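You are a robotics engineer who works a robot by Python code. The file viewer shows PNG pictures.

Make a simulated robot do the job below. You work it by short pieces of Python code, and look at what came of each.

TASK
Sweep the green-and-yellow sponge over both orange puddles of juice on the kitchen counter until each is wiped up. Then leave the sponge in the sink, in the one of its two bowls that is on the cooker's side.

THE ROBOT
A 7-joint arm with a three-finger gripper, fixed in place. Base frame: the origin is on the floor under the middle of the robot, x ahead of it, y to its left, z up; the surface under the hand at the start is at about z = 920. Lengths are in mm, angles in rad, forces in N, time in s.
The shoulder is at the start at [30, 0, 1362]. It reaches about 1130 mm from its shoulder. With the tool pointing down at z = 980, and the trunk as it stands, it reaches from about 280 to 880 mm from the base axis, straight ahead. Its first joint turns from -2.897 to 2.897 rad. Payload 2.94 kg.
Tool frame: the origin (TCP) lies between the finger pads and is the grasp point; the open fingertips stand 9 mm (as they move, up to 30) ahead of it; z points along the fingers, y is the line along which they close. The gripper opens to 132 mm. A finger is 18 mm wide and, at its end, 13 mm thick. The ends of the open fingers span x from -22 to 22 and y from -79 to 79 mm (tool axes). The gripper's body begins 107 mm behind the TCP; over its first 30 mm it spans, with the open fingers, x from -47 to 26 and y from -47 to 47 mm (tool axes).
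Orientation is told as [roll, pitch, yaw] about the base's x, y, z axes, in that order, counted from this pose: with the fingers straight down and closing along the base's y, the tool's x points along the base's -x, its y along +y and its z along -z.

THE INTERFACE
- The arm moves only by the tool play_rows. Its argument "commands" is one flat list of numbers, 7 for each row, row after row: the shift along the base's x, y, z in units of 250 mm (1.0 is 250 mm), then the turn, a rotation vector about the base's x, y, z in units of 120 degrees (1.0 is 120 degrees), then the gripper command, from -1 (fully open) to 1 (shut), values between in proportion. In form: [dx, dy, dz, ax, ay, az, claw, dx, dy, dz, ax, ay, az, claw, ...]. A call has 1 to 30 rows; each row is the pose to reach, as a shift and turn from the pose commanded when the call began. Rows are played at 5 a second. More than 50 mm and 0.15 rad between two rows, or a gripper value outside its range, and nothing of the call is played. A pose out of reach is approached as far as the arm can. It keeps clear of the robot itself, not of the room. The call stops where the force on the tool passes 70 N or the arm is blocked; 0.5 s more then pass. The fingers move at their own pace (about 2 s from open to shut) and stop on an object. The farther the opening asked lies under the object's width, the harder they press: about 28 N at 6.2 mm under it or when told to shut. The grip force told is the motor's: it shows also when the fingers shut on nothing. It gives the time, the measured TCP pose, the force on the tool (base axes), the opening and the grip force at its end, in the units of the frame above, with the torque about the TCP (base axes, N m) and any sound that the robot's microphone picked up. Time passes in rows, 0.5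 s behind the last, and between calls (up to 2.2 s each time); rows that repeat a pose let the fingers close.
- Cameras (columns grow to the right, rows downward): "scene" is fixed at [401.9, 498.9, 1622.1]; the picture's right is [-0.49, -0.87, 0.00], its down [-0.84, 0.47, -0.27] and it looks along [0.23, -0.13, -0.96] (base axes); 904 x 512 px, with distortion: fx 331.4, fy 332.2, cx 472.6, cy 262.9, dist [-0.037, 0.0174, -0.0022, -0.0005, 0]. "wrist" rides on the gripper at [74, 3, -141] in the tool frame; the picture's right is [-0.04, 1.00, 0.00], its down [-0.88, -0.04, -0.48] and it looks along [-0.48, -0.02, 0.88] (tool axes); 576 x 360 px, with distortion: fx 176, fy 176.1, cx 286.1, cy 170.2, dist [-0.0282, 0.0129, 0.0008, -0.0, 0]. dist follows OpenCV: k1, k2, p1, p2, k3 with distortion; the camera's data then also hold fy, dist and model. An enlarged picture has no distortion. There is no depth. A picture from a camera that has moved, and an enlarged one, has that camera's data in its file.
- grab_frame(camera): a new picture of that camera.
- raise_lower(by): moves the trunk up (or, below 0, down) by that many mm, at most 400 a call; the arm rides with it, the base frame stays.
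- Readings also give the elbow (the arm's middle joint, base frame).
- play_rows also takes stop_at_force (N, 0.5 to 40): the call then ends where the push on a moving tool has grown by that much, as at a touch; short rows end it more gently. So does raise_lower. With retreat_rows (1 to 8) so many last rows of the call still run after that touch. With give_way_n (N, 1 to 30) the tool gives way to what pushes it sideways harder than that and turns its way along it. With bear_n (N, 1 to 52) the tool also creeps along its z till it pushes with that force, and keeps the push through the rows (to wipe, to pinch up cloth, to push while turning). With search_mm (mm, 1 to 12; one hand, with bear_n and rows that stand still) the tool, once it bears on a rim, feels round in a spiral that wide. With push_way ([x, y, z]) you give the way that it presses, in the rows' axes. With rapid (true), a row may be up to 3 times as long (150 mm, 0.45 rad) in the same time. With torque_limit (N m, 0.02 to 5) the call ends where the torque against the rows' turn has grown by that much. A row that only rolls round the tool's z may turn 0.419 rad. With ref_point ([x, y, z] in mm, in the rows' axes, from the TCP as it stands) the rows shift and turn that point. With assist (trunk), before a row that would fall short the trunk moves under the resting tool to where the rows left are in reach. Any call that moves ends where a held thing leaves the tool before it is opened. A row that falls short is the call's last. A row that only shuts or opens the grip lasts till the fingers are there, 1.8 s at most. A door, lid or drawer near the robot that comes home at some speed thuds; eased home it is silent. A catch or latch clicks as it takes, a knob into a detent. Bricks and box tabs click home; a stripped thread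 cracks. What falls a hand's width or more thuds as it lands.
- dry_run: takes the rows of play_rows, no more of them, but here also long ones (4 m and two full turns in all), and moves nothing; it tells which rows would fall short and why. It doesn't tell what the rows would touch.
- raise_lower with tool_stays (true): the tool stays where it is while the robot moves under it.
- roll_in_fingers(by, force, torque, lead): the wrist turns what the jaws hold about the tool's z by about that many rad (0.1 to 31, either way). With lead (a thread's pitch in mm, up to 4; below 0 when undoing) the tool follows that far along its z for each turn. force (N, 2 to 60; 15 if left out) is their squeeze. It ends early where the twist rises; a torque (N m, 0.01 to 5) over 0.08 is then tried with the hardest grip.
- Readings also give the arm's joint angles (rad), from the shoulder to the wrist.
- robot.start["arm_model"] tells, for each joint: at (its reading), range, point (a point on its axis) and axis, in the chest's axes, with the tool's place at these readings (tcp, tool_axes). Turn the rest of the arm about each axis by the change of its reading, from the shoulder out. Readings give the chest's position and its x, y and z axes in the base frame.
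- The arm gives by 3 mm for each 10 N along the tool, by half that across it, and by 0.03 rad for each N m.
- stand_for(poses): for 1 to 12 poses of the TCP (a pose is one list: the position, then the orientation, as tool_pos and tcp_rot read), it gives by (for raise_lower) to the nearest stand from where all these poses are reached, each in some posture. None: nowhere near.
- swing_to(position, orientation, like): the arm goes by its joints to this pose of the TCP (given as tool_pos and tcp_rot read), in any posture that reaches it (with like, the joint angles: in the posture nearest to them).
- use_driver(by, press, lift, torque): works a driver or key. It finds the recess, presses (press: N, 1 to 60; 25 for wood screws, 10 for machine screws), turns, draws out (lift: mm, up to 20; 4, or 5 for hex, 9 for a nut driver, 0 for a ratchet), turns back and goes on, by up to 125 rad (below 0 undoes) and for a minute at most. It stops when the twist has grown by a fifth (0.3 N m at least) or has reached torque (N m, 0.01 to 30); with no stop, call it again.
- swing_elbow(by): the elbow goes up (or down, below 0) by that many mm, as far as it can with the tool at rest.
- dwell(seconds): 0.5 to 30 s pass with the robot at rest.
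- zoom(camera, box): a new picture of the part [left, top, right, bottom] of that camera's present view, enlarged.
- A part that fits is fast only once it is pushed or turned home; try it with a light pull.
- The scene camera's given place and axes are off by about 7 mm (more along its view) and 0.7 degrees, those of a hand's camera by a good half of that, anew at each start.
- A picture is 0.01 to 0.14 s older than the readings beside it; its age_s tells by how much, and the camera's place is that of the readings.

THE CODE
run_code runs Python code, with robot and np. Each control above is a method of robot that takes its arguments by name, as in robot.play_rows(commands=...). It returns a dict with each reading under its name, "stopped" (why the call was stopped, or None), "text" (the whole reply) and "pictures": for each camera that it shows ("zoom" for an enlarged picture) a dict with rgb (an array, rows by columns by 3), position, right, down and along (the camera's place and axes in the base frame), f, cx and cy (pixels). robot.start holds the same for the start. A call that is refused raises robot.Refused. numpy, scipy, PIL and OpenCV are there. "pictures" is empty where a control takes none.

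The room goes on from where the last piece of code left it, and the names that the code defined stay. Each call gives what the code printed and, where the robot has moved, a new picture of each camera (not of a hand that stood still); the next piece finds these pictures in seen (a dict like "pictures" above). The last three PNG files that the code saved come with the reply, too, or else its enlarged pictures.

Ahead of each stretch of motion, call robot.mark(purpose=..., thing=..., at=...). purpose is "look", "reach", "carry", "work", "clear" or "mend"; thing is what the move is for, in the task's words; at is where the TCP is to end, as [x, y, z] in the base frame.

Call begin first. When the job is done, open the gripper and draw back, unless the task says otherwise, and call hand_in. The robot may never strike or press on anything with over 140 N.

Request:
begin()

```text
The code runs in /workdir/runs/start0.
time: 0.0
tool_pos: [673.9, 90.3, 1167.9]
tcp_rot: [-0.001, 0.001, 0.0]
force: [-0.3, -0.9, -0.5]
moment: [-0.02, 0.0, -0.01]
width: 132.1
grasp_force: 0.1
joint angles: [-0.138, 0.485, 0.365, 1.422, 0.0, 0.866, 0.138]
elbow: [330.7, 40.5, 1675.5]
trunk travel left (down, up): [-426.0, 114.0]
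chest position: [7.1, 0.9, 1361.0]
chest axes: [[1.0, 0.0004, -0.0056], [-0.0004, 1.0, -0.0017], [0.0056, 0.0017, 1.0]]
at 0 s; pictures: scene, wrist
```

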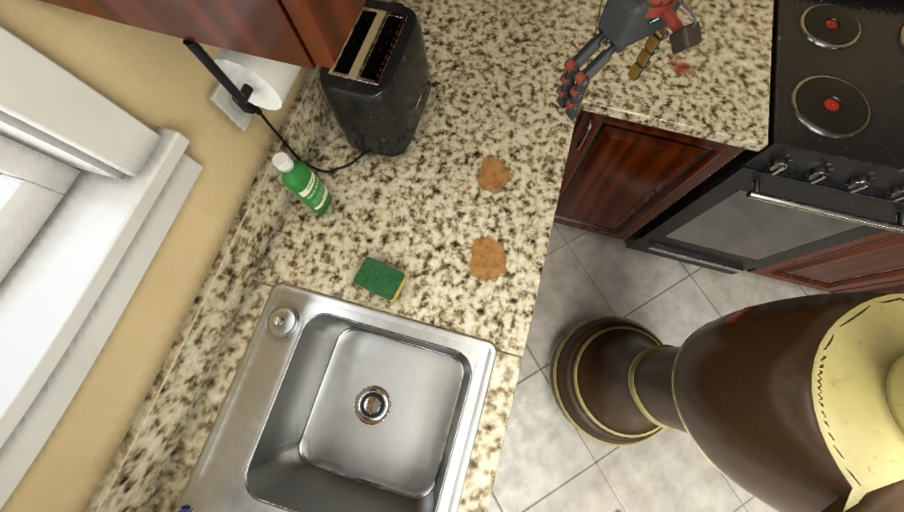

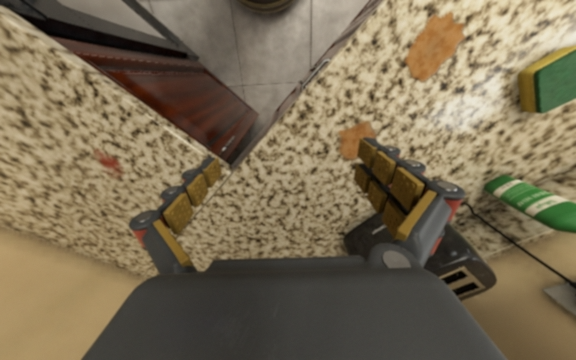

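```python
from PIL import Image
s=robot.start
print({k:(v if k not in('pictures','text') else '...') for k,v in s.items()})
for c,p in s['pictures'].items():
    print(c,{k:v for k,v in p.items() if k!='rgb'})
z1=robot.zoom(camera='scene',box=[330,230,430,320])
z2=robot.zoom(camera='scene',box=[420,130,580,310])
z3=robot.zoom(camera='wrist',box=[476,20,576,130])
for z in (z1,z2,z3):
    print({k:(v if k!='rgb' else v.shape) for k,v in z['pictures']['zoom'].items()})
```

```text
{'stopped': None, 'text': '...', 'time': 0.0, 'tool_pos': [673.9, 90.3, 1167.9], 'tcp_rot': [-0.001, 0.001, 0.0], 'force': [-0.3, -0.9, -0.5], 'moment': [-0.02, 0.0, -0.01], 'width': 132.1, 'grasp_force': 0.1, 'joint angles': [-0.138, 0.485, 0.365, 1.422, 0.0, 0.866, 0.138], 'elbow': [330.7, 40.5, 1675.5], 'trunk travel left (down, up)': [-426.0, 114.0], 'chest position': [7.1, 0.9, 1361.0], 'chest axes': [[1.0, 0.0004, -0.0056], [-0.0004, 1.0, -0.0017], [0.0056, 0.0017, 1.0]], 'pictures': '...', 'arm_model': {'at': [-0.13753, 0.4845, 0.36442, 1.42297, 0.0, 0.86516, 0.13701], 'range': [[-2.86234, 2.86234], [-1.46608, 2.05949], [-0.45379, 1.65806], [0.03491, 2.56563], [-2.86234, 2.86234], [-2.00713, 2.00713], [-3.00197, 3.00197]], 'point': [[23.4, -2.0, -176.8], [22.4, -2.3, 1.2], [124.4, 11.6, 199.7], [317.2, 38.2, 317.4], [444.1, 55.8, 264.7], [657.6, 85.5, 84.9], [658.3, 85.7, 14.9]], 'axis': [[0.0056, 0.0017, -1.0], [-0.1371, 0.9906, 0.0009], [-0.1371, 0.9906, 0.0009], [-0.1371, 0.9906, 0.0009], [0.7606, 0.1058, -0.6406], [-0.1371, 0.9906, 0.0009], [0.0102, 0.0023, -0.9999]], 'slides': [False, False, False, False, False, False, False], 'tcp': [660.3, 86.1, -183.1], 'tool_axes': [[-0.9999, -0.0004, -0.0102], [-0.0005, 1.0, 0.0023], [0.0102, 0.0023, -0.9999]]}}
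scene {'position': array([ 401.9,  498.9, 1622.1]), 'right': array([-0.4906, -0.8714,  0.    ]), 'down': array([-0.8398,  0.4728, -0.2668]), 'along': array([ 0.2325, -0.1309, -0.9638]), 'f': 331.4, 'cx': 472.6, 'cy': 262.9, 'fy': 332.2, 'dist': array([-0.037 ,  0.0174, -0.0022, -0.0005,  0.    ]), 'model': 'radial', 'age_s': 0.032}
wrist {'position': array([ 600.6,   92.9, 1308.3]), 'right': array([ 0.0424,  0.9991, -0.0022]), 'down': array([ 0.8794, -0.0362,  0.4747]), 'along': array([ 0.4742, -0.0221, -0.8801]), 'f': 176.0, 'cx': 286.1, 'cy': 170.2, 'fy': 176.1, 'dist': array([-0.0282,  0.0129,  0.0008, -0.    ,  0.    ]), 'model': 'radial', 'age_s': 0.055}
{'position': array([ 401.9,  498.9, 1622.1]), 'right': array([-0.4906, -0.8714,  0.    ]), 'down': array([-0.8398,  0.4728, -0.2668]), 'along': array([ 0.2325, -0.1309, -0.9638]), 'f': 1879.2, 'cx': 980.1, 'cy': 186.5, 'age_s': 0.032, 'rgb': (513, 904, 3)}
{'position': array([ 401.9,  498.9, 1622.1]), 'right': array([-0.4906, -0.8714,  0.    ]), 'down': array([-0.8398,  0.4728, -0.2668]), 'along': array([ 0.2325, -0.1309, -0.9638]), 'f': 940.5, 'cx': 373.2, 'cy': 378.5, 'age_s': 0.032, 'rgb': (513, 904, 3)}
{'position': array([ 600.6,   92.9, 1308.3]), 'right': array([ 0.0424,  0.9991, -0.0022]), 'down': array([ 0.8794, -0.0362,  0.4747]), 'along': array([ 0.4742, -0.0221, -0.8801]), 'f': 565.0, 'cx': -426.6, 'cy': 486.4, 'age_s': 0.055, 'rgb': (358, 576, 3)}
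at 0 s; pictures: 002_zoom.png, 003_zoom.png, 004_zoom.png
```

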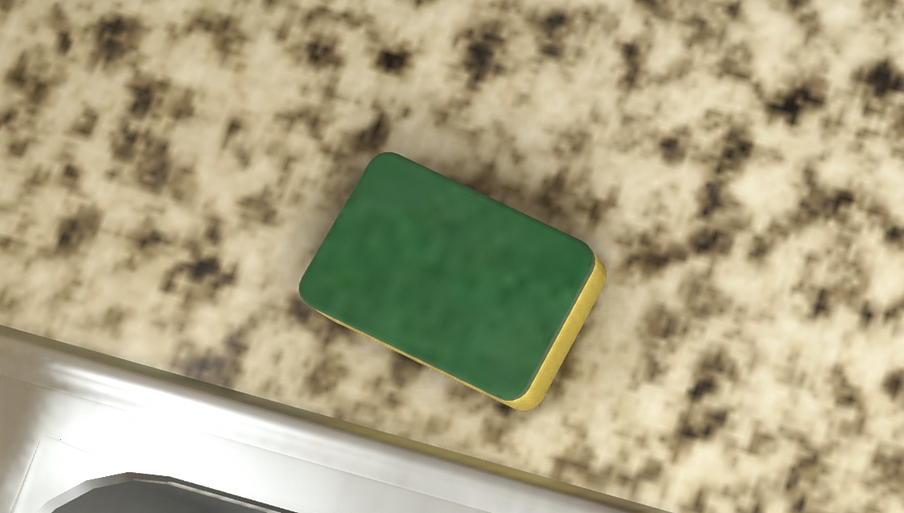

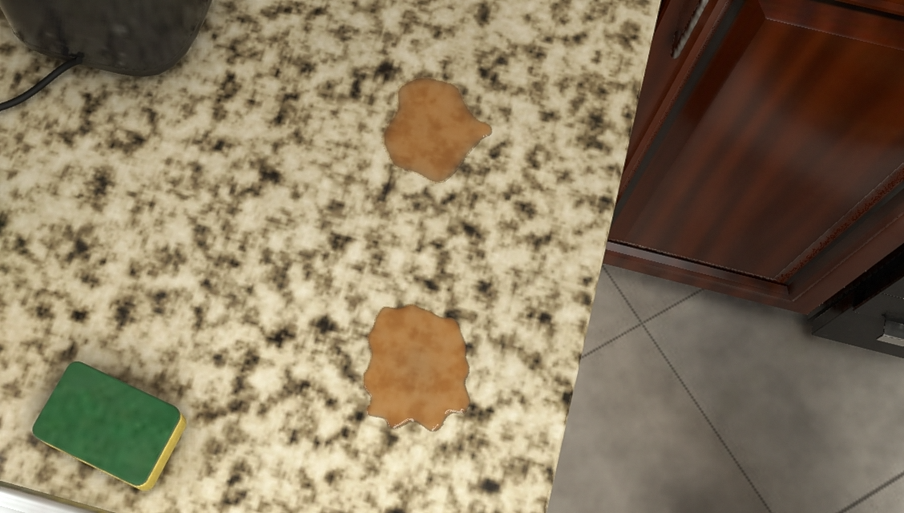

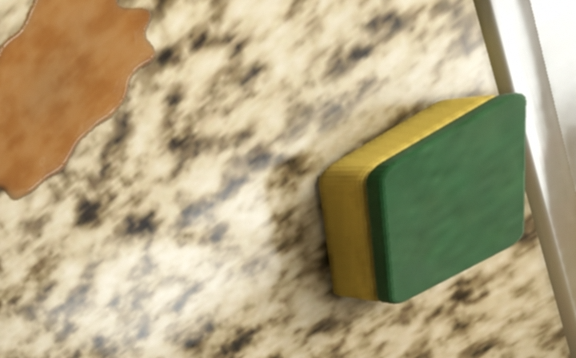

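```python
import cv2
def ray(p,u,v):
    K=np.array([[p['f'],0,p['cx']],[0,p.get('fy',p['f']),p['cy']],[0,0,1]])
    d=np.array(p.get('dist',np.zeros(5)),float)
    n=cv2.undistortPoints(np.array([[[u,v]]],float),K,d)[0,0]
    r=p['right']*n[0]+p['down']*n[1]+p['along']
    return r/np.linalg.norm(r)
def hit(p,u,v,z):
    r=ray(p,u,v); o=p['position']; return o+r*(z-o[2])/r[2]
def proj(p,P):
    P=np.atleast_2d(np.array(P,float))-p['position']
    c=np.stack([P@p['right'],P@p['down'],P@p['along']],1)
    x=c[:,0]/c[:,2];y=c[:,1]/c[:,2]
    k1,k2,p1,p2,k3=p.get('dist',np.zeros(5))
    r2=x*x+y*y; g=1+k1*r2+k2*r2*r2
    xd=x*g+2*p1*x*y+p2*(r2+2*x*x); yd=y*g+p1*(r2+2*y*y)+2*p2*x*y
    o=np.stack([xd*p['f']+p['cx'],yd*p.get('fy',p['f'])+p['cy']],1)
    o[c[:,2]<=1]=-1e4
    return o
def tri(a,ua,b,ub):
    ra=ray(a,*ua);rb=ray(b,*ub)
    t=np.linalg.lstsq(np.stack([ra,-rb],1),b['position']-a['position'],rcond=None)[0]
    A=a['position']+ra*t[0];B=b['position']+rb*t[1]
    return (A+B)/2,np.linalg.norm(A-B)
def ortho(p,z,x0,x1,y0,y1,res=1.0,grid=50):
    xs=np.arange(x1,x0,-res); ys=np.arange(y1,y0,-res)
    X,Y=np.meshgrid(xs,ys,indexing='ij')
    uv=proj(p,np.stack([X.ravel(),Y.ravel(),np.full(X.size,z)],1)).astype(np.float32)
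    im=cv2.remap(np.ascontiguousarray(p['rgb']),uv[:,0].reshape(X.shape),uv[:,1].reshape(X.shape),cv2.INTER_CUBIC)
    if grid:
        for x in np.arange(np.ceil(x0/grid)*grid,x1,grid):
            r=int((x1-x)/res); cv2.line(im,(0,r),(12,r),(0,0,255),1); cv2.putText(im,str(int(x)),(14,r+4),0,0.4,(0,0,255),1)
            for y in np.arange(np.ceil(y0/grid)*grid,y1,grid):
                cv2.drawMarker(im,(int((y1-y)/res),r),(0,0,255),0,5,1)
        for y in np.arange(np.ceil(y0/grid)*grid,y1,grid):
            c=int((y1-y)/res); cv2.putText(im,str(int(y)),(c-10,12),0,0.4,(0,0,255),1)
    return im
np.set_printoptions(precision=1,suppress=True)
Z1,Z2,Z3=[z['pictures']['zoom'] for z in (z1,z2,z3)]
S0=s['pictures']['scene'];W0=s['pictures']['wrist']
print('sponge top corner A',tri(Z1,(594,252),Z3,(392,302)))
print('sponge top corner B',tri(Z1,(519,399),Z3,(522,96)))
print('A alt',tri(Z1,(594,252),Z3,(383,170)))
print('C',tri(Z1,(384,154),Z3,(396,301)))
print('D',tri(Z1,(301,295),Z3,(522,238)))
print('bottom',tri(Z1,(605,268),Z3,(319,180)))
print('puddle1',tri(S0,(488,258),W0,(435,46)))
for u in [(594,252),(519,399),(301,295),(384,154)]: print(hit(Z1,*u,950))
print(hit(Z2,416,366,920),hit(Z2,433,130,920))
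Image.fromarray(ortho(S0,920,-100,1100,-300,1100,1.4,100)).save('o1.png')
Image.fromarray(ortho(W0,920,400,900,100,700,0.7,50)).save('o2.png')
Image.fromarray(ortho(Z2,920,400,900,100,700,0.7,50)).save('o3.png')
```

```text
sponge top corner A (array([644.2, 544.9, 969.4]), np.float64(73.34442479216861))
sponge top corner B (array([579.7, 592.2, 947.1]), np.float64(5.182912704548254))
A alt (array([613.6, 543.9, 945.7]), np.float64(0.7811403406135494))
C (array([686.2, 595.8, 946.3]), np.float64(1.1396353411415596))
D (array([652.1, 644.8, 947. ]), np.float64(2.0883931157884237))
bottom (array([617.1, 545.4, 915.2]), np.float64(4.039423378573803))
puddle1 (array([563.3, 367.9, 919.4]), np.float64(2.4171962248858767))
[611.9 543.5 950. ]
[576.3 591.1 950. ]
[649.9 643.9 950. ]
[684.  595.1 950. ]
[563.7 369.6 920. ] [734.5 254.3 920. ]
at 0 s; pictures: o1.png, o2.png, o3.png
```

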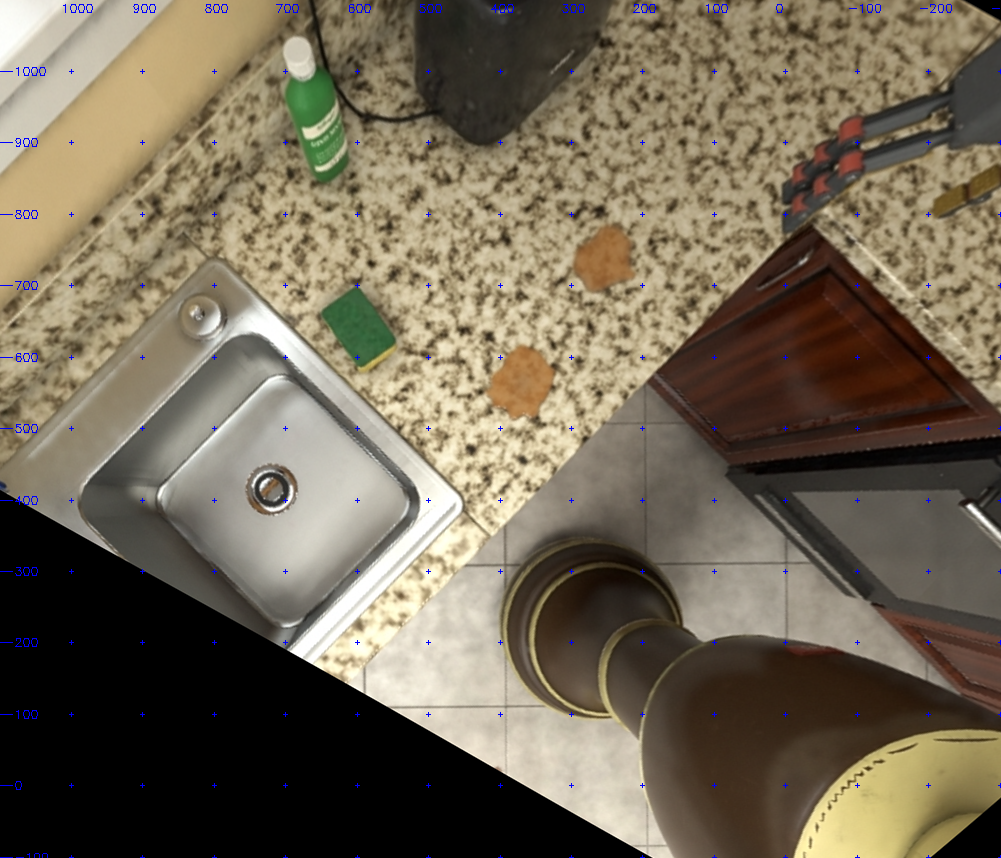

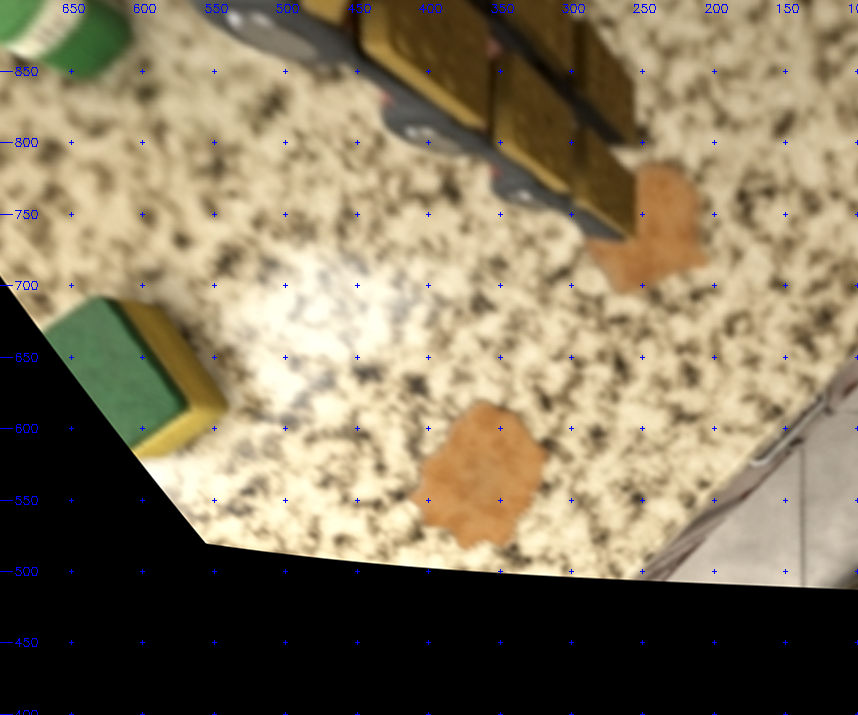

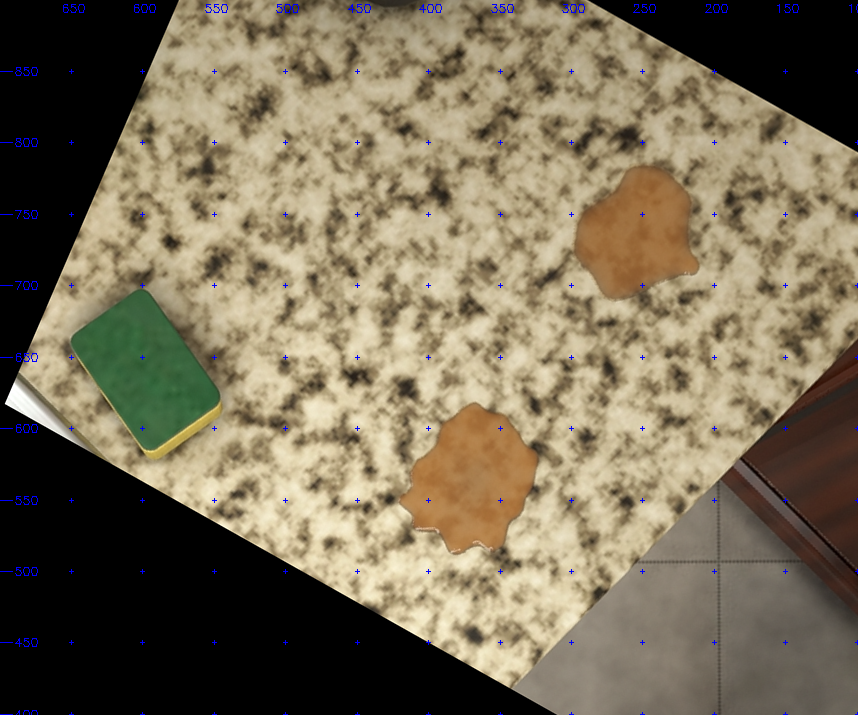

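```python
z4=robot.zoom(camera='scene',box=[540,0,720,125])
z5=robot.zoom(camera='scene',box=[160,270,540,512])
z6=robot.zoom(camera='scene',box=[30,0,450,240])
Z4,Z5,Z6=[z['pictures']['zoom'] for z in (z4,z5,z6)]
# sponge outline
hsv=cv2.cvtColor(Z1['rgb'],cv2.COLOR_RGB2HSV)
m=((hsv[...,0]>45)&(hsv[...,0]<90)&(hsv[...,1]>80)).astype(np.uint8)
c=max(cv2.findContours(m,cv2.RETR_EXTERNAL,cv2.CHAIN_APPROX_NONE)[0],key=len)[:,0]
pts=np.array([hit(Z1,u,v,947)[:2] for u,v in c],np.float32)
print(cv2.minAreaRect(pts))
for z in (1340,1390,1440): print(hit(S0,330,67,z))
print(robot.stand_for(poses=[[632,594,955,0,0,0.62],[565,368,950,0,0,0.97],[790,220,950,0,0,0.97],[410,740,800,0,0,0.8]])['text'])
```

```text
((632.5115356445312, 594.7496948242188), (93.99711608886719, 63.94283676147461), 35.26941680908203)
[ 733.5  487.2 1340. ]
[ 674.8  489.3 1390. ]
[ 616.   491.4 1440. ]
by: None
at 0 s; pictures: scene, wrist, 005_zoom.png, 006_zoom.png, 007_zoom.png
```

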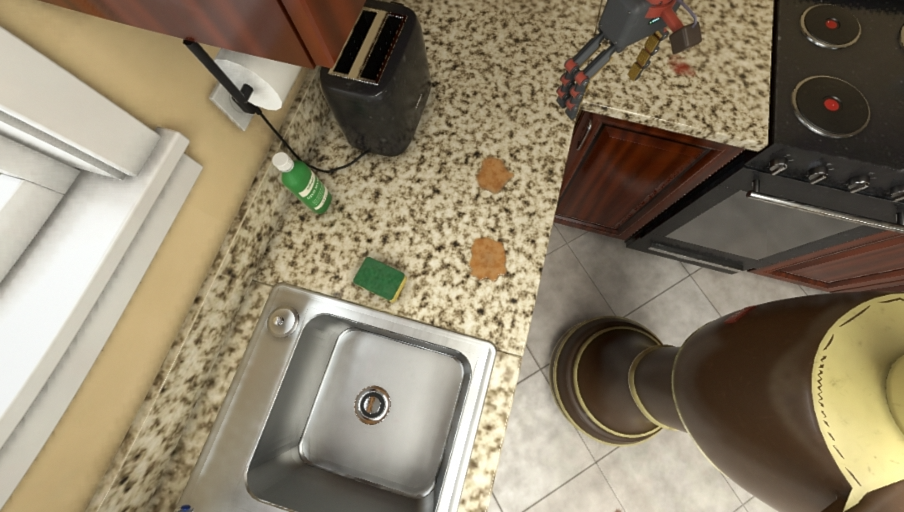

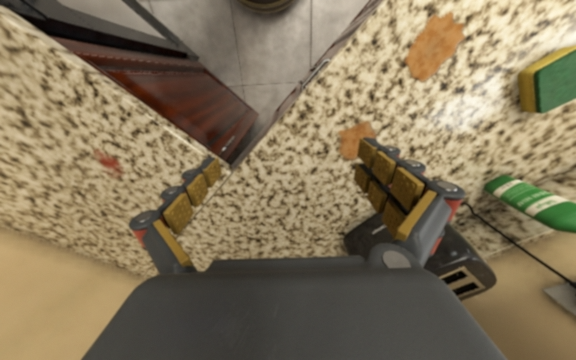

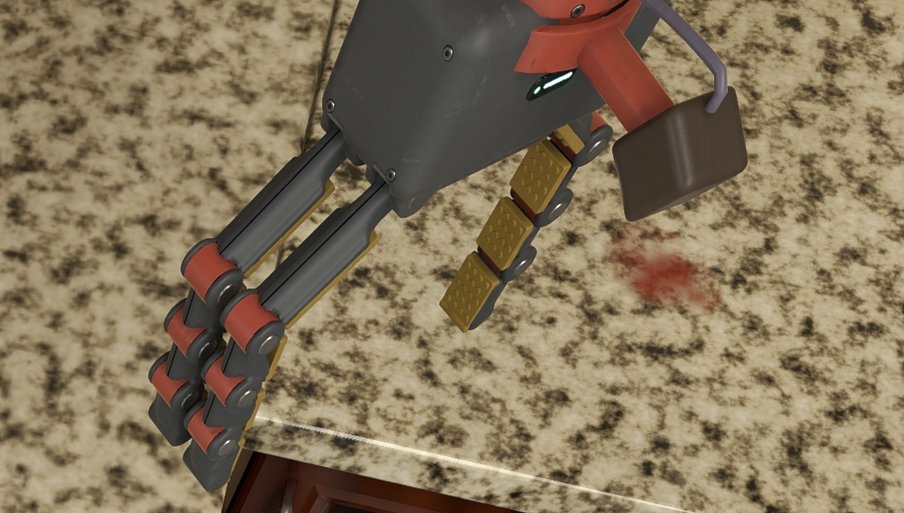

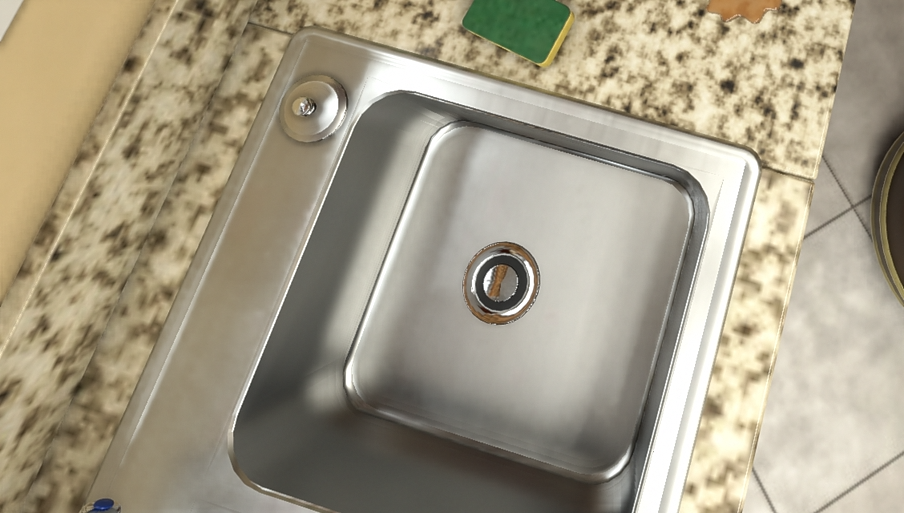

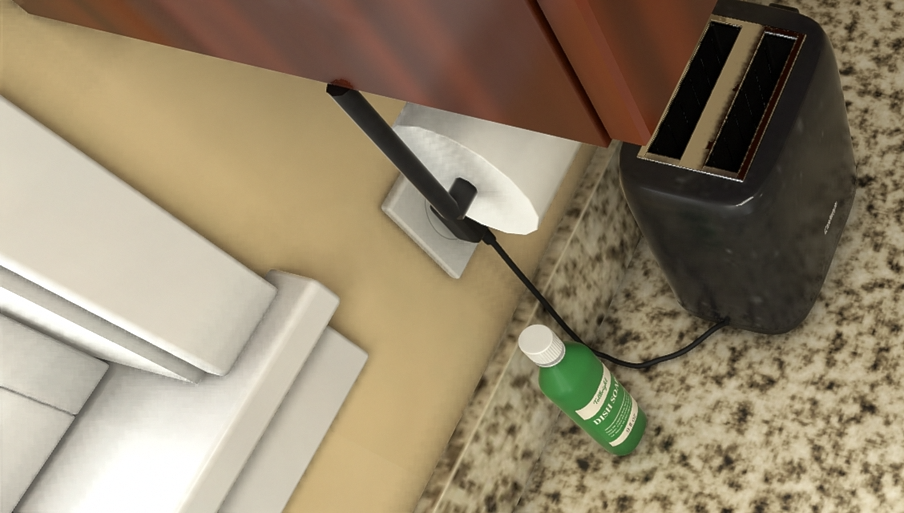

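```python
for P in [[632,594,955,0,0,0.62],[632,594,1010,0,0,0.62],[565,368,950,0,0,0.97],[790,220,950,0,0,0.97],[820,230,950,0,0,0.97],[410,740,800,0,0,0.8],[380,680,800,0,0,0.8],[380,680,760,0,0,0.8],[380,680,1000,0,0,0.8],[440,700,780,0,0,0.8]]:
    print(P,robot.stand_for(poses=[P])['text'])
from scipy.spatial.transform import Rotation as R
cur=np.array(s['tool_pos'])
def row(dp,rv,g): return list(np.array(dp)/250)+list(np.array(rv)/np.radians(120))+[g]
print(robot.dry_run(commands=row(np.array([560,450,1060])-cur,[0,0,.5],-1)+row(np.array([632,594,1010])-cur,[0,0,.62],-1)+row(np.array([632,594,952])-cur,[0,0,.62],-1))['text'])
```

```text
[632, 594, 955, 0, 0, 0.62] by: None
[632, 594, 1010, 0, 0, 0.62] by: None
[565, 368, 950, 0, 0, 0.97] by: 0.0
[790, 220, 950, 0, 0, 0.97] by: -100.0
[820, 230, 950, 0, 0, 0.97] by: None
[410, 740, 800, 0, 0, 0.8] by: None
[380, 680, 800, 0, 0, 0.8] by: -200.0
[380, 680, 760, 0, 0, 0.8] by: -300.0
[380, 680, 1000, 0, 0, 0.8] by: 0.0
[440, 700, 780, 0, 0, 0.8] by: -300.0
every row is in reach
at 0 s; pictures: scene, wrist
```

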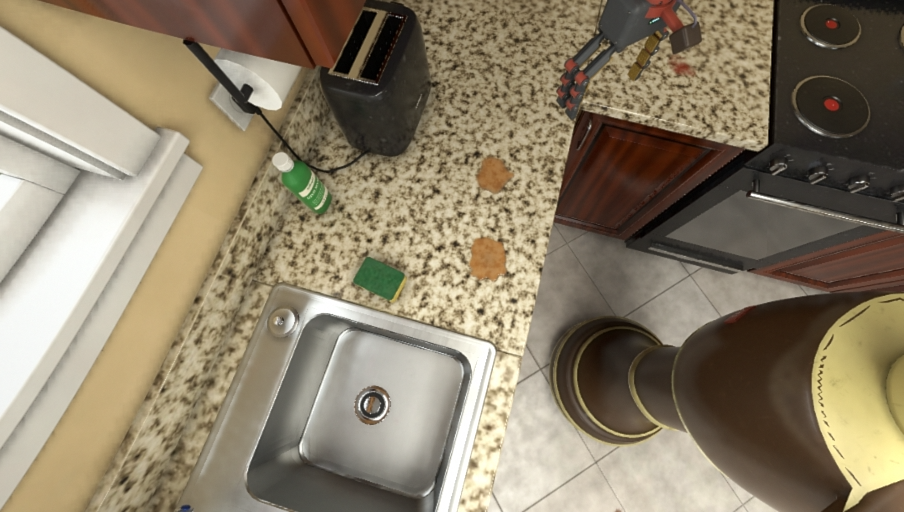

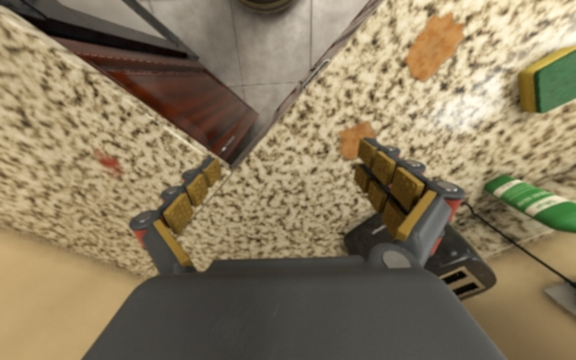

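```python
LEAN=0.05
def ori(yaw,lean=LEAN): return R.from_euler('z',yaw)*R.from_euler('y',-lean)
print('tool z',ori(.616).apply([0,0,-1])*100)
cmdP=np.array(s['tool_pos'],float); cmdR=R.from_euler('xyz',s['tcp_rot']); cmdG=-1.0
def gw(w): return 1-2*w/132
def rows_of(Ps,Rs,Gs):
    out=[]
    for p,r,g in zip(Ps,Rs,Gs): out+=row(np.array(p)-cmdP,(r*cmdR.inv()).as_rotvec(),float(g))
    return [float(x) for x in out]
def play(Ps,Rs,Gs,**kw):
    global cmdP,cmdR,cmdG,last
    last=robot.play_rows(commands=rows_of(Ps,Rs,Gs),**kw)
    cmdP=np.array(Ps[-1],float);cmdR=Rs[-1];cmdG=Gs[-1]
    print(last['text'])
    return last
def bez(C,n,ramp=0.25):
    C=np.array(C,float); t=np.linspace(0,1,400)[:,None]
    from math import comb
    k=len(C)-1
    B=sum(comb(k,i)*t**i*(1-t)**(k-i)*C[i] for i in range(k+1))
    L=np.r_[0,np.cumsum(np.linalg.norm(np.diff(B,axis=0),axis=1))]
    u=(np.arange(n)+.5)/n; v=np.minimum(1,np.minimum(u,1-u)/ramp+0.15); f=np.cumsum(v)/v.sum()
    return np.stack([np.interp(f*L[-1],L,B[:,j]) for j in range(3)],1),f
def slerp(R0,R1,f): 
    rv=(R1*R0.inv()).as_rotvec(); return [R.from_rotvec(rv*x)*R0 for x in f]
YS=np.radians(35.3)
H=np.array([630,593,1015.])
Ps,f=bez([cmdP,[600,280,1110],[535,500,1045],H],16)
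Rs=slerp(cmdR,ori(YS),f); Gs=-1+(gw(96)+1)*f
print(Ps,np.linalg.norm(np.diff(np.vstack([cmdP,Ps]),axis=0),axis=1))
d=robot.dry_run(commands=rows_of(Ps,Rs,Gs))['text'];print(d)
if d.startswith('every row'):
    robot.mark(purpose='reach',thing='green-and-yellow sponge',at=[632,595,955])
    play(Ps,Rs,Gs)
```

```text
tool z [  4.1   2.9 -99.9]
[[ 669.9  100.6 1164.8]
 [ 662.4  120.3 1158.8]
 [ 651.6  149.5 1149.9]
 [ 638.2  187.4 1138.4]
 [ 625.7  225.6 1126.9]
 [ 614.1  264.1 1115.3]
 [ 603.8  302.8 1103.6]
 [ 595.   341.9 1091.8]
 [ 588.1  381.4 1079.9]
 [ 583.7  421.2 1067.9]
 [ 582.7  461.2 1055.8]
 [ 586.2  501.  1043.7]
 [ 596.2  539.7 1031.8]
 [ 609.8  567.7 1023. ]
 [ 622.3  584.8 1017.6]
 [ 630.   593.  1015. ]] [11.5 21.9 32.4 41.8 41.8 41.8 41.8 41.8 41.8 41.8 41.8 41.8 41.7 32.3
 21.9 11.5]
every row is in reach
time: 3.6
tool_pos: [630.5, 593.2, 1015.5]
tcp_rot: [0.0, -0.047, 0.617]
force: [-0.3, -0.3, 0.3]
moment: [-0.02, 0.03, 0.02]
width: 97.3
grasp_force: 0.1
joint angles: [-0.782, 1.204, 0.154, 0.7, -0.009, 1.028, 0.169]
elbow: [339.7, 306.9, 1448.8]
joints allow a turn about the tool's z of: [2.793, -3.142]
trunk travel left (down, up): [-426.0, 114.0]
chest position: [7.3, 8.7, 1361.0]
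chest axes: [[1.0, 0.0, -0.0058], [-0.0001, 1.0, -0.0063], [0.0058, 0.0063, 1.0]]
at 4 s; pictures: scene, wrist
```

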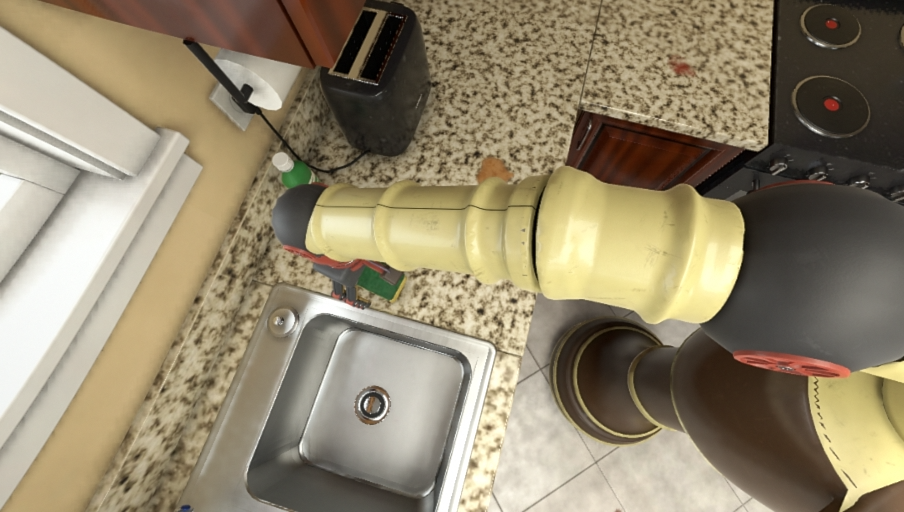

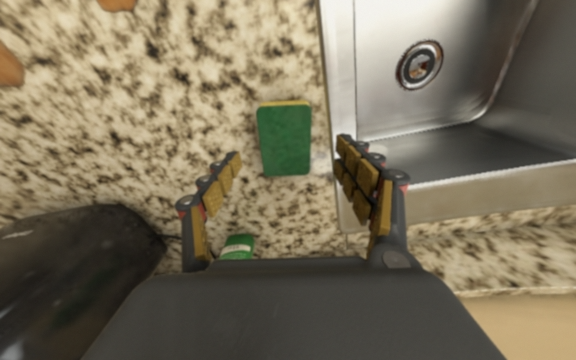

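```python
W1=seen['wrist'];S1=seen['scene']
Z7=robot.zoom(camera='wrist',box=[200,85,380,200])['pictures']['zoom']
Z8=robot.zoom(camera='wrist',box=[370,25,470,100])['pictures']['zoom']
Z9=robot.zoom(camera='scene',box=[310,245,420,320])['pictures']['zoom']
def green(Z):
    hsv=cv2.cvtColor(Z['rgb'],cv2.COLOR_RGB2HSV)
    m=((hsv[...,0]>45)&(hsv[...,0]<95)&(hsv[...,1]>80)).astype(np.uint8)
    return max(cv2.findContours(m,cv2.RETR_EXTERNAL,cv2.CHAIN_APPROX_NONE)[0],key=cv2.contourArea)[:,0]
for z in (942,945,948,951):
    for Z in (Z1,Z7):
        print(z,np.round(np.hstack(cv2.minAreaRect(np.array([hit(Z,u,v,z)[:2] for u,v in green(Z)],np.float32))),1))
print('drain',tri(S0,(372.5,405),W1,(420,65)))
```

```text
942 [634.2 595.5  94.7  64.4  35.3]
942 [638.1 596.   95.4  64.8  35.3]
945 [633.2 595.   94.3  64.1  35.3]
945 [637.  595.3  94.   63.9  35.3]
948 [632.2 594.6  93.9  63.8  35.3]
948 [636.  594.6  92.7  63.   35.3]
951 [631.1 594.2  93.4  63.6  35.3]
951 [634.9 594.   91.3  62.   35.3]
drain (array([417. , 774.8, 745.5]), np.float64(0.12578538590479604))
at 4 s; pictures: 025_zoom.png, 026_zoom.png, 027_zoom.png
```

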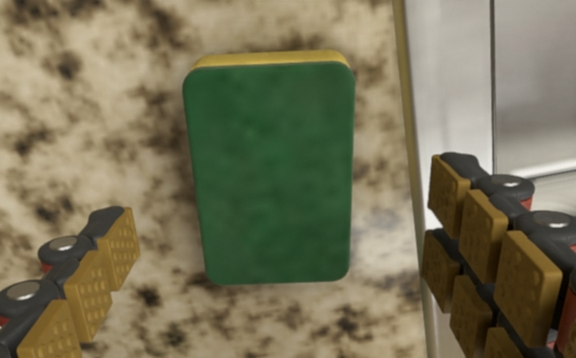

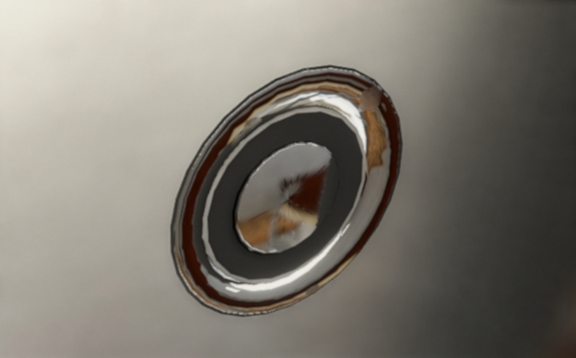

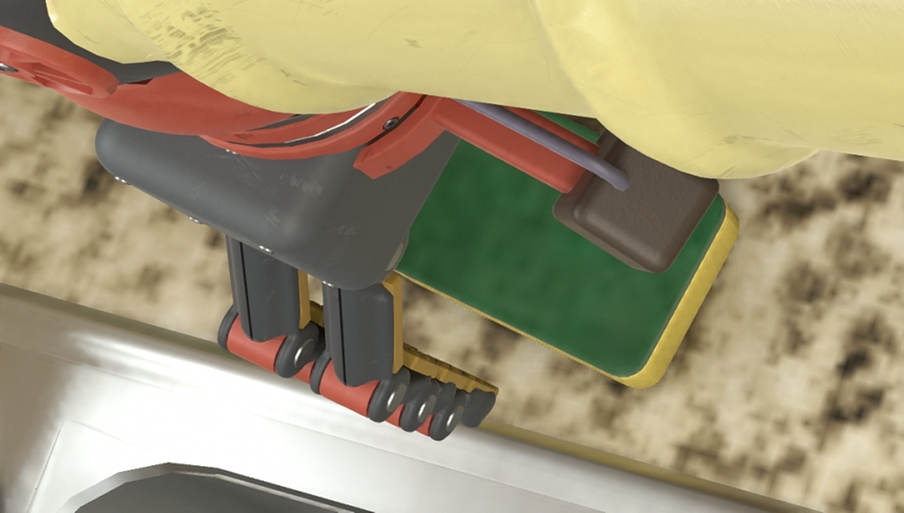

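```python
T0=R.from_matrix(np.diag([-1.,1,-1]))
def toolR(r): return R.from_euler('xyz',r['tcp_rot'])*T0
def in_tool(Z,uv,r,y):
    Rt=toolR(r).inv(); o=Rt.apply(Z['position']-np.array(r['tool_pos'])); d=Rt.apply(ray(Z,*uv)); return o+d*(y-o[1])/d[1]
for uv,y in [((131,208),-48.6),((137,256),-48.6),((431,157),48.6),((429,205),48.6),((425,231),48.6),((422,277),48.6)]:
    print(in_tool(Z7,uv,last,y))
# counter height through texture match
def g(p,z,b): return cv2.cvtColor(ortho(p,z,*b,1.0,0),cv2.COLOR_RGB2GRAY).astype(np.float32)
for b in [(600,720,400,530),(700,800,500,620)]:
  for z in (912,916,920,924):
    a,bb,cc=g(W0,z,b),g(W1,z,b),g(S0,z,b)
    w=cv2.createHanningWindow(a.shape[::-1],cv2.CV_32F)
    f=lambda u,v:np.round(np.hstack(cv2.phaseCorrelate(cv2.GaussianBlur(u,(0,0),1.5),cv2.GaussianBlur(v,(0,0),1.5),w)),2)
    print(b,z,f(a,bb),f(cc,bb))
# thickness from the side view at the start: right long face
ax=np.array([np.cos(YS),np.sin(YS),0]);ay=np.array([-np.sin(YS),np.cos(YS),0])
top=hit(Z3,385,240,946);r_=ray(Z3,326,240);o=Z3['position'];t=((top-o)@ay)/(r_@ay);print(top,o+t*r_)
for uv in [(398,50),(408,150),(432,345)]: 
    q=hit(Z7,*uv,920);print('sink rim edge',q,(q-[636,595,0])@ax,(q-[636,595,0])@ay)
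```

```text
[  6.4 -48.6  28.2]
[ -9.9 -48.6  25. ]
[20.7 48.6 24.7]
[ 5.8 48.6 21.8]
[-4.1 48.6 23.5]
[-20.6  48.6  21.8]
(600, 720, 400, 530) 912 [ 2.  -3.3  0.1] [ 2.1 -3.1  0.3]
(600, 720, 400, 530) 916 [ 8.4  2.8 -0. ] [ 0.4 -2.6  0.4]
(600, 720, 400, 530) 920 [14.9 12.1  0. ] [-0.9 -2.3  0.4]
(600, 720, 400, 530) 924 [-13.6  -0.5   0.9] [-2.3 -2.2  0.2]
(700, 800, 500, 620) 912 [3.  1.3 0. ] [-0.  -3.2  0.3]
(700, 800, 500, 620) 916 [-1.  -1.6  0.1] [ 0.5 -2.2  0.2]
(700, 800, 500, 620) 920 [-0.6  0.9  0.1] [ 0.1 -1.   0.3]
(700, 800, 500, 620) 924 [ 0.7 -1.9  0.1] [0.2 0.4 0.3]
[651.  567.7 946. ] [653.6 569.5 916. ]
sink rim edge [569.3 611.7 920. ] -44.772199455493485 52.137915385933276
sink rim edge [599.3 642.  920. ] -2.789189406916651 59.6040461278742
sink rim edge [677.4 724.6 920. ] 108.65291006380284 81.86418177733788
at 4 s; pictures: none, as the robot has not moved
```

```python
Gp=np.array([635,594.5,956.5])
robot.mark(purpose='reach',thing='green-and-yellow sponge',at=Gp.tolist())
Ps,f=bez([cmdP,Gp],6,0.35)
Gs=list(gw(96)+(gw(80)-gw(96))*np.minimum(1,f*1.3))
play(list(Ps)+[Gp,Gp,Gp],[ori(YS)]*9,Gs+[gw(52)]*3)
Z10=robot.zoom(camera='wrist',box=[200,100,380,215])['pictures']['zoom']
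Z11=robot.zoom(camera='scene',box=[320,245,420,315])['pictures']['zoom']
```

```text
time: 6.8
tool_pos: [636.1, 596.1, 958.1]
tcp_rot: [0.003, -0.049, 0.616]
force: [0.8, 0.1, 1.0]
mean force: [0.11, 0.13, 1.19]
moment: [0.05, -0.01, -0.01]
width: 52.8
grasp_force: 4.9
joint angles: [-0.778, 1.335, 0.131, 0.606, -0.003, 1.011, 0.164]
elbow: [346.1, 314.0, 1397.5]
joints allow a turn about the tool's z of: [2.793, -3.142]
trunk travel left (down, up): [-426.0, 114.0]
chest position: [6.8, 8.2, 1361.0]
chest axes: [[1.0, 0.0, -0.0054], [0.0, 1.0, -0.0059], [0.0054, 0.0059, 1.0]]
at 7 s; pictures: scene, wrist, 029_zoom.png, 030_zoom.png
```

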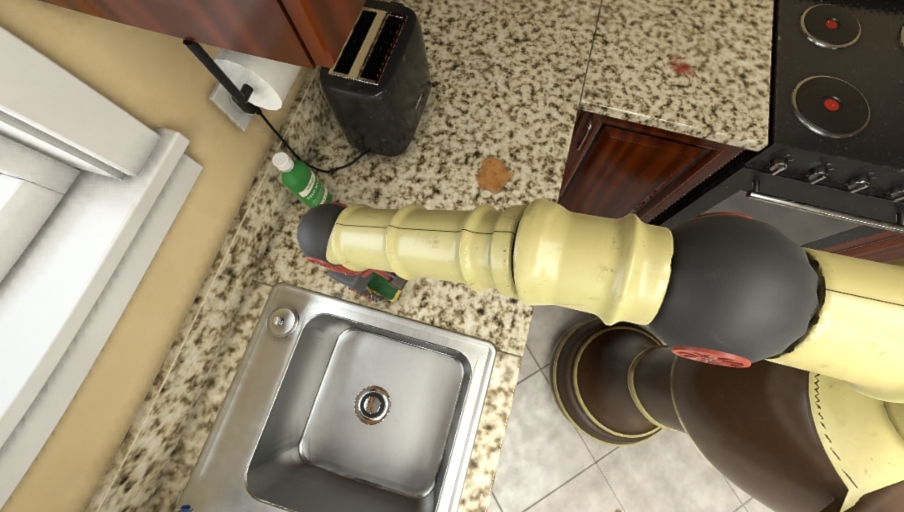

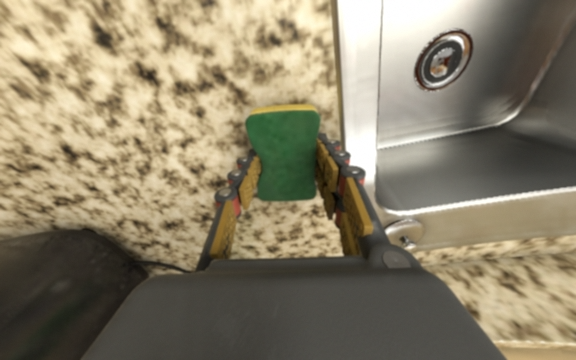

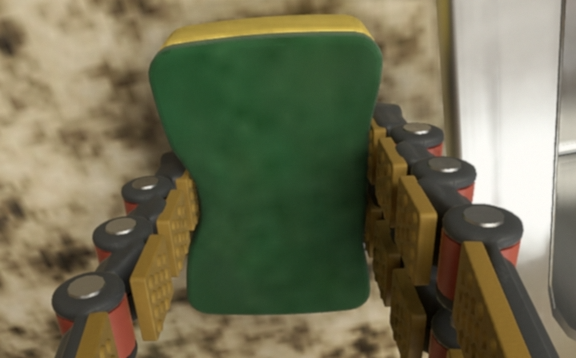

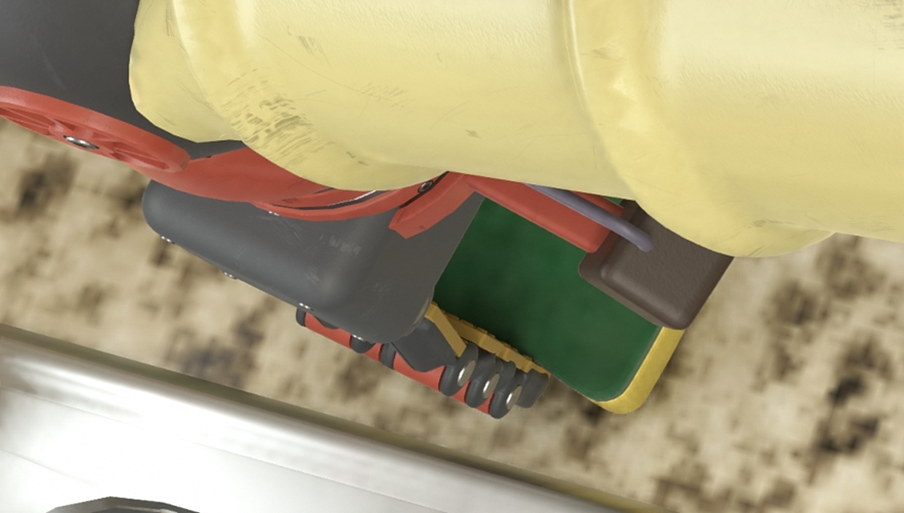

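```python
play([Gp],[ori(YS)],[gw(41)])
Z10=robot.zoom(camera='wrist',box=[200,100,380,215])['pictures']['zoom']
def orange(Z,amin=30):
    hsv=cv2.cvtColor(cv2.GaussianBlur(Z['rgb'],(0,0),1),cv2.COLOR_RGB2HSV)
    m=((hsv[...,0]>8)&(hsv[...,0]<18)&(hsv[...,1]>110)&(hsv[...,2]>110)).astype(np.uint8)
    return [c[:,0] for c in cv2.findContours(m,cv2.RETR_EXTERNAL,cv2.CHAIN_APPROX_NONE)[0] if cv2.contourArea(c)>amin]
YW=np.radians(55.8)
eu=np.array([np.sin(YW),-np.cos(YW),0]);ev=np.array([np.cos(YW),np.sin(YW),0]);O=np.array([566,369,0.])
for c in orange(Z2,500):
    q=np.array([hit(Z2,u,v,918) for u,v in c])-O
    print((q@eu).min(),(q@eu).max(),(q@ev).min(),(q@ev).max())
for q in [(420,338,0),(500,265,0),(650,112,0),(900,420,0)]: print('edge/toaster',(q-O)@eu,(q-O)@ev)
```

```text
time: 7.6
tool_pos: [635.8, 596.0, 958.3]
tcp_rot: [0.003, -0.047, 0.616]
force: [-0.4, 0.5, 1.6]
mean force: [0.16, -0.01, 1.68]
moment: [-0.04, -0.02, 0.01]
width: 43.2
grasp_force: 8.3
joint angles: [-0.778, 1.339, 0.129, 0.604, -0.003, 1.016, 0.164]
elbow: [347.0, 312.3, 1396.4]
joints allow a turn about the tool's z of: [2.793, -3.142]
trunk travel left (down, up): [-426.0, 114.0]
chest position: [7.3, 7.9, 1361.8]
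chest axes: [[1.0, 0.0, -0.0054], [0.0, 1.0, -0.0058], [0.0054, 0.0058, 1.0]]
-51.828239555319 48.61733463795475 -43.73524822201425 39.42422011241818
158.95126074490014 255.89490475254507 -47.80202462899276 41.09784610559005
edge/toaster -103.32917913066996 -107.7036709689225
edge/toaster 3.8693533945005205 -123.11388266279505
edge/toaster 213.93019634706076 -165.3447038489834
edge/toaster 247.57865953724493 229.91695749061432
at 8 s; pictures: scene, wrist, 033_zoom.png
```

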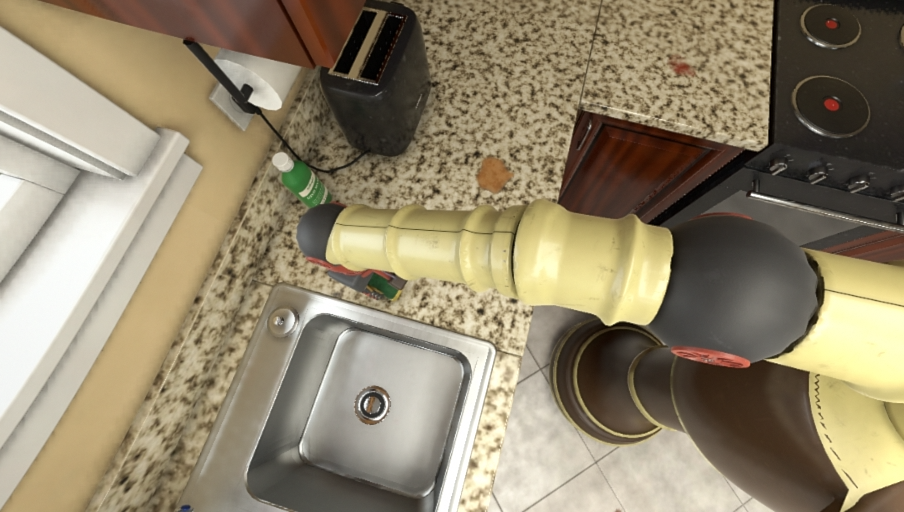

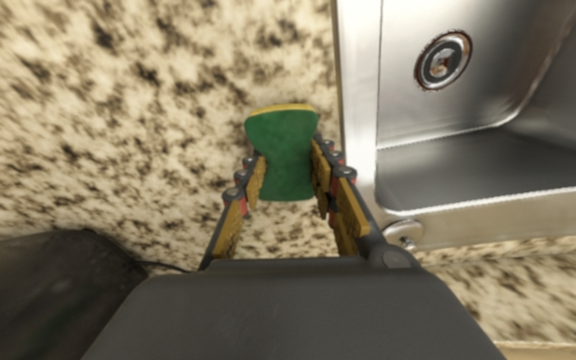

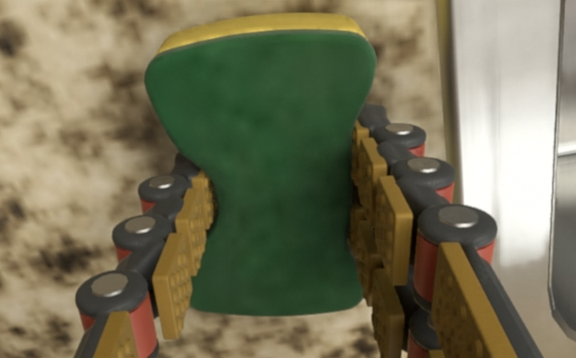

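```python
def uv(u,v,z): return O+eu*u+ev*v+np.array([0,0,z])
A=uv(-90,10,957)
robot.mark(purpose='carry',thing='green-and-yellow sponge',at=A.tolist())
Ps,f=bez([cmdP,cmdP+[-3,-3,60],A+[3,3,60],A],11,0.35)
Rs=slerp(cmdR,ori(YW),np.clip((f-.08)/.8,0,1))
print(np.linalg.norm(np.diff(np.vstack([cmdP,Ps]),axis=0),axis=1))
play(list(Ps),Rs,[cmdG]*len(Ps))
Z10=robot.zoom(camera='wrist',box=[130,60,380,215])['pictures']['zoom']
```

```text
[ 8.5 16.3 24.3 30.5 30.5 30.5 30.5 30.5 24.3 16.3  8.5]
time: 10.3
tool_pos: [497.5, 428.8, 959.0]
tcp_rot: [0.005, -0.048, 0.971]
force: [0.2, 1.2, 1.3]
moment: [0.03, 0.0, -0.01]
width: 43.2
grasp_force: 8.4
joint angles: [-0.733, 0.695, 0.552, 1.361, 0.037, 0.483, -0.271]
elbow: [302.2, 246.4, 1568.0]
joints allow a turn about the tool's z of: [3.142, -2.618]
trunk travel left (down, up): [-426.0, 114.0]
chest position: [5.8, 6.1, 1360.5]
chest axes: [[1.0, 0.0, -0.0043], [0.0, 1.0, -0.0045], [0.0043, 0.0045, 1.0]]
at 10 s; pictures: scene, wrist, 036_zoom.png
```

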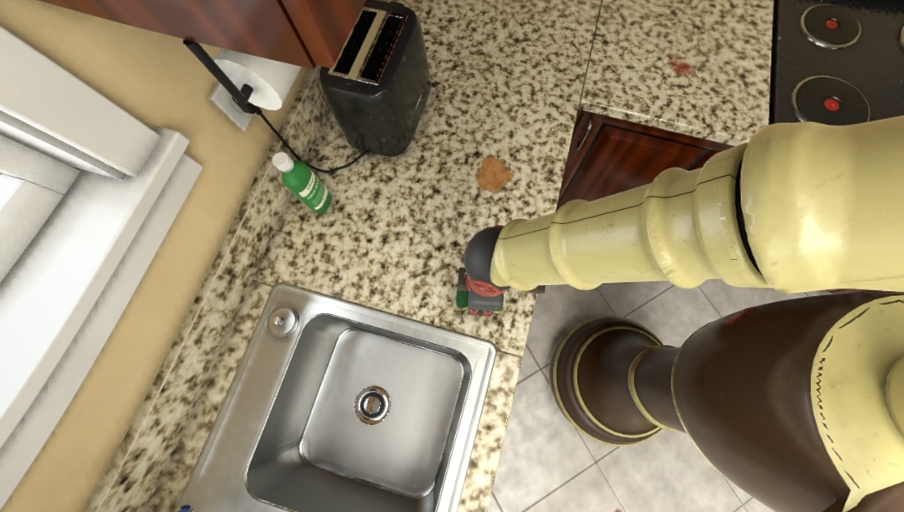

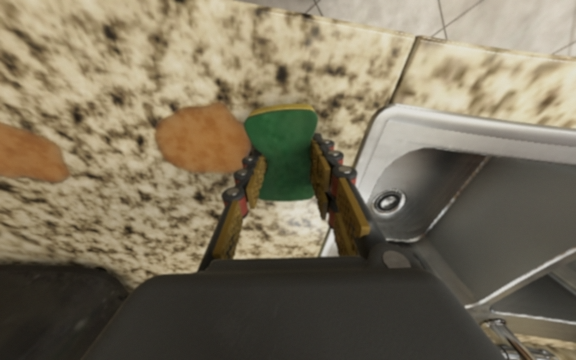

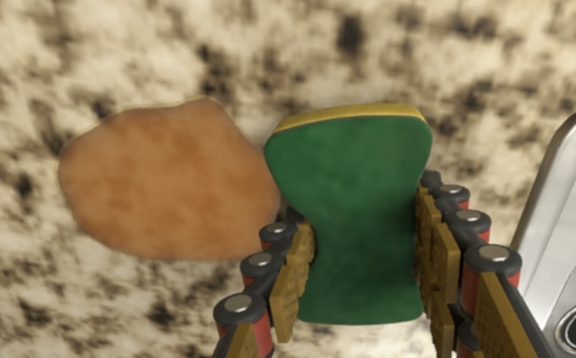

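```python
def report(Z,amin=30,z=918):
    for c in orange(Z,amin):
        q=np.array([hit(Z,u,v,z) for u,v in c])-O
        print('orange u',np.round([(q@eu).min(),(q@eu).max()]),'v',np.round([(q@ev).min(),(q@ev).max()]))
report(Z10,500);report(seen['wrist'],500)
def poly(pts,step):
    pts=np.array(pts,float);L=np.r_[0,np.cumsum(np.linalg.norm(np.diff(pts,axis=0),axis=1))]
    n=int(np.ceil(L[-1]/step));t=np.arange(1,n+1)/n*L[-1]
    return [np.array([np.interp(x,L,pts[:,j]) for j in range(3)]) for x in t]
B=uv(90,10,955)
robot.mark(purpose='work',thing='nearer orange puddle of juice',at=B.tolist())
Ps=[uv(-88,10,955),uv(-82,10,955)]+poly([uv(-82,10,955),B],14)
play(Ps,[cmdR]*len(Ps),[cmdG]*len(Ps),bear_n=5,push_way=[0,0,-1])
Z10=robot.zoom(camera='wrist',box=[170,60,440,215])['pictures']['zoom']
Z11=robot.zoom(camera='scene',box=[420,200,560,330])['pictures']['zoom']
```

```text
orange u [-51.  50.] v [-44.  37.]
orange u [157. 243.] v [-32.  39.]
orange u [-50.  50.] v [-44.  37.]
time: 13.7
tool_pos: [646.4, 326.1, 955.6]
tcp_rot: [0.007, -0.047, 0.971]
force: [-1.7, 0.9, 5.1]
moment: [0.07, 0.12, -0.02]
width: 43.2
grasp_force: 8.6
joint angles: [-0.476, 0.838, 0.468, 1.175, 0.051, 0.616, -0.536]
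elbow: [376.6, 179.8, 1527.2]
joints allow a turn about the tool's z of: [3.491, -2.443]
trunk travel left (down, up): [-426.0, 114.0]
chest position: [6.3, 5.3, 1361.4]
chest axes: [[1.0, 0.0001, -0.0052], [-0.0001, 1.0, -0.0034], [0.0052, 0.0034, 1.0]]
at 14 s; pictures: scene, wrist, 039_zoom.png, 040_zoom.png
```

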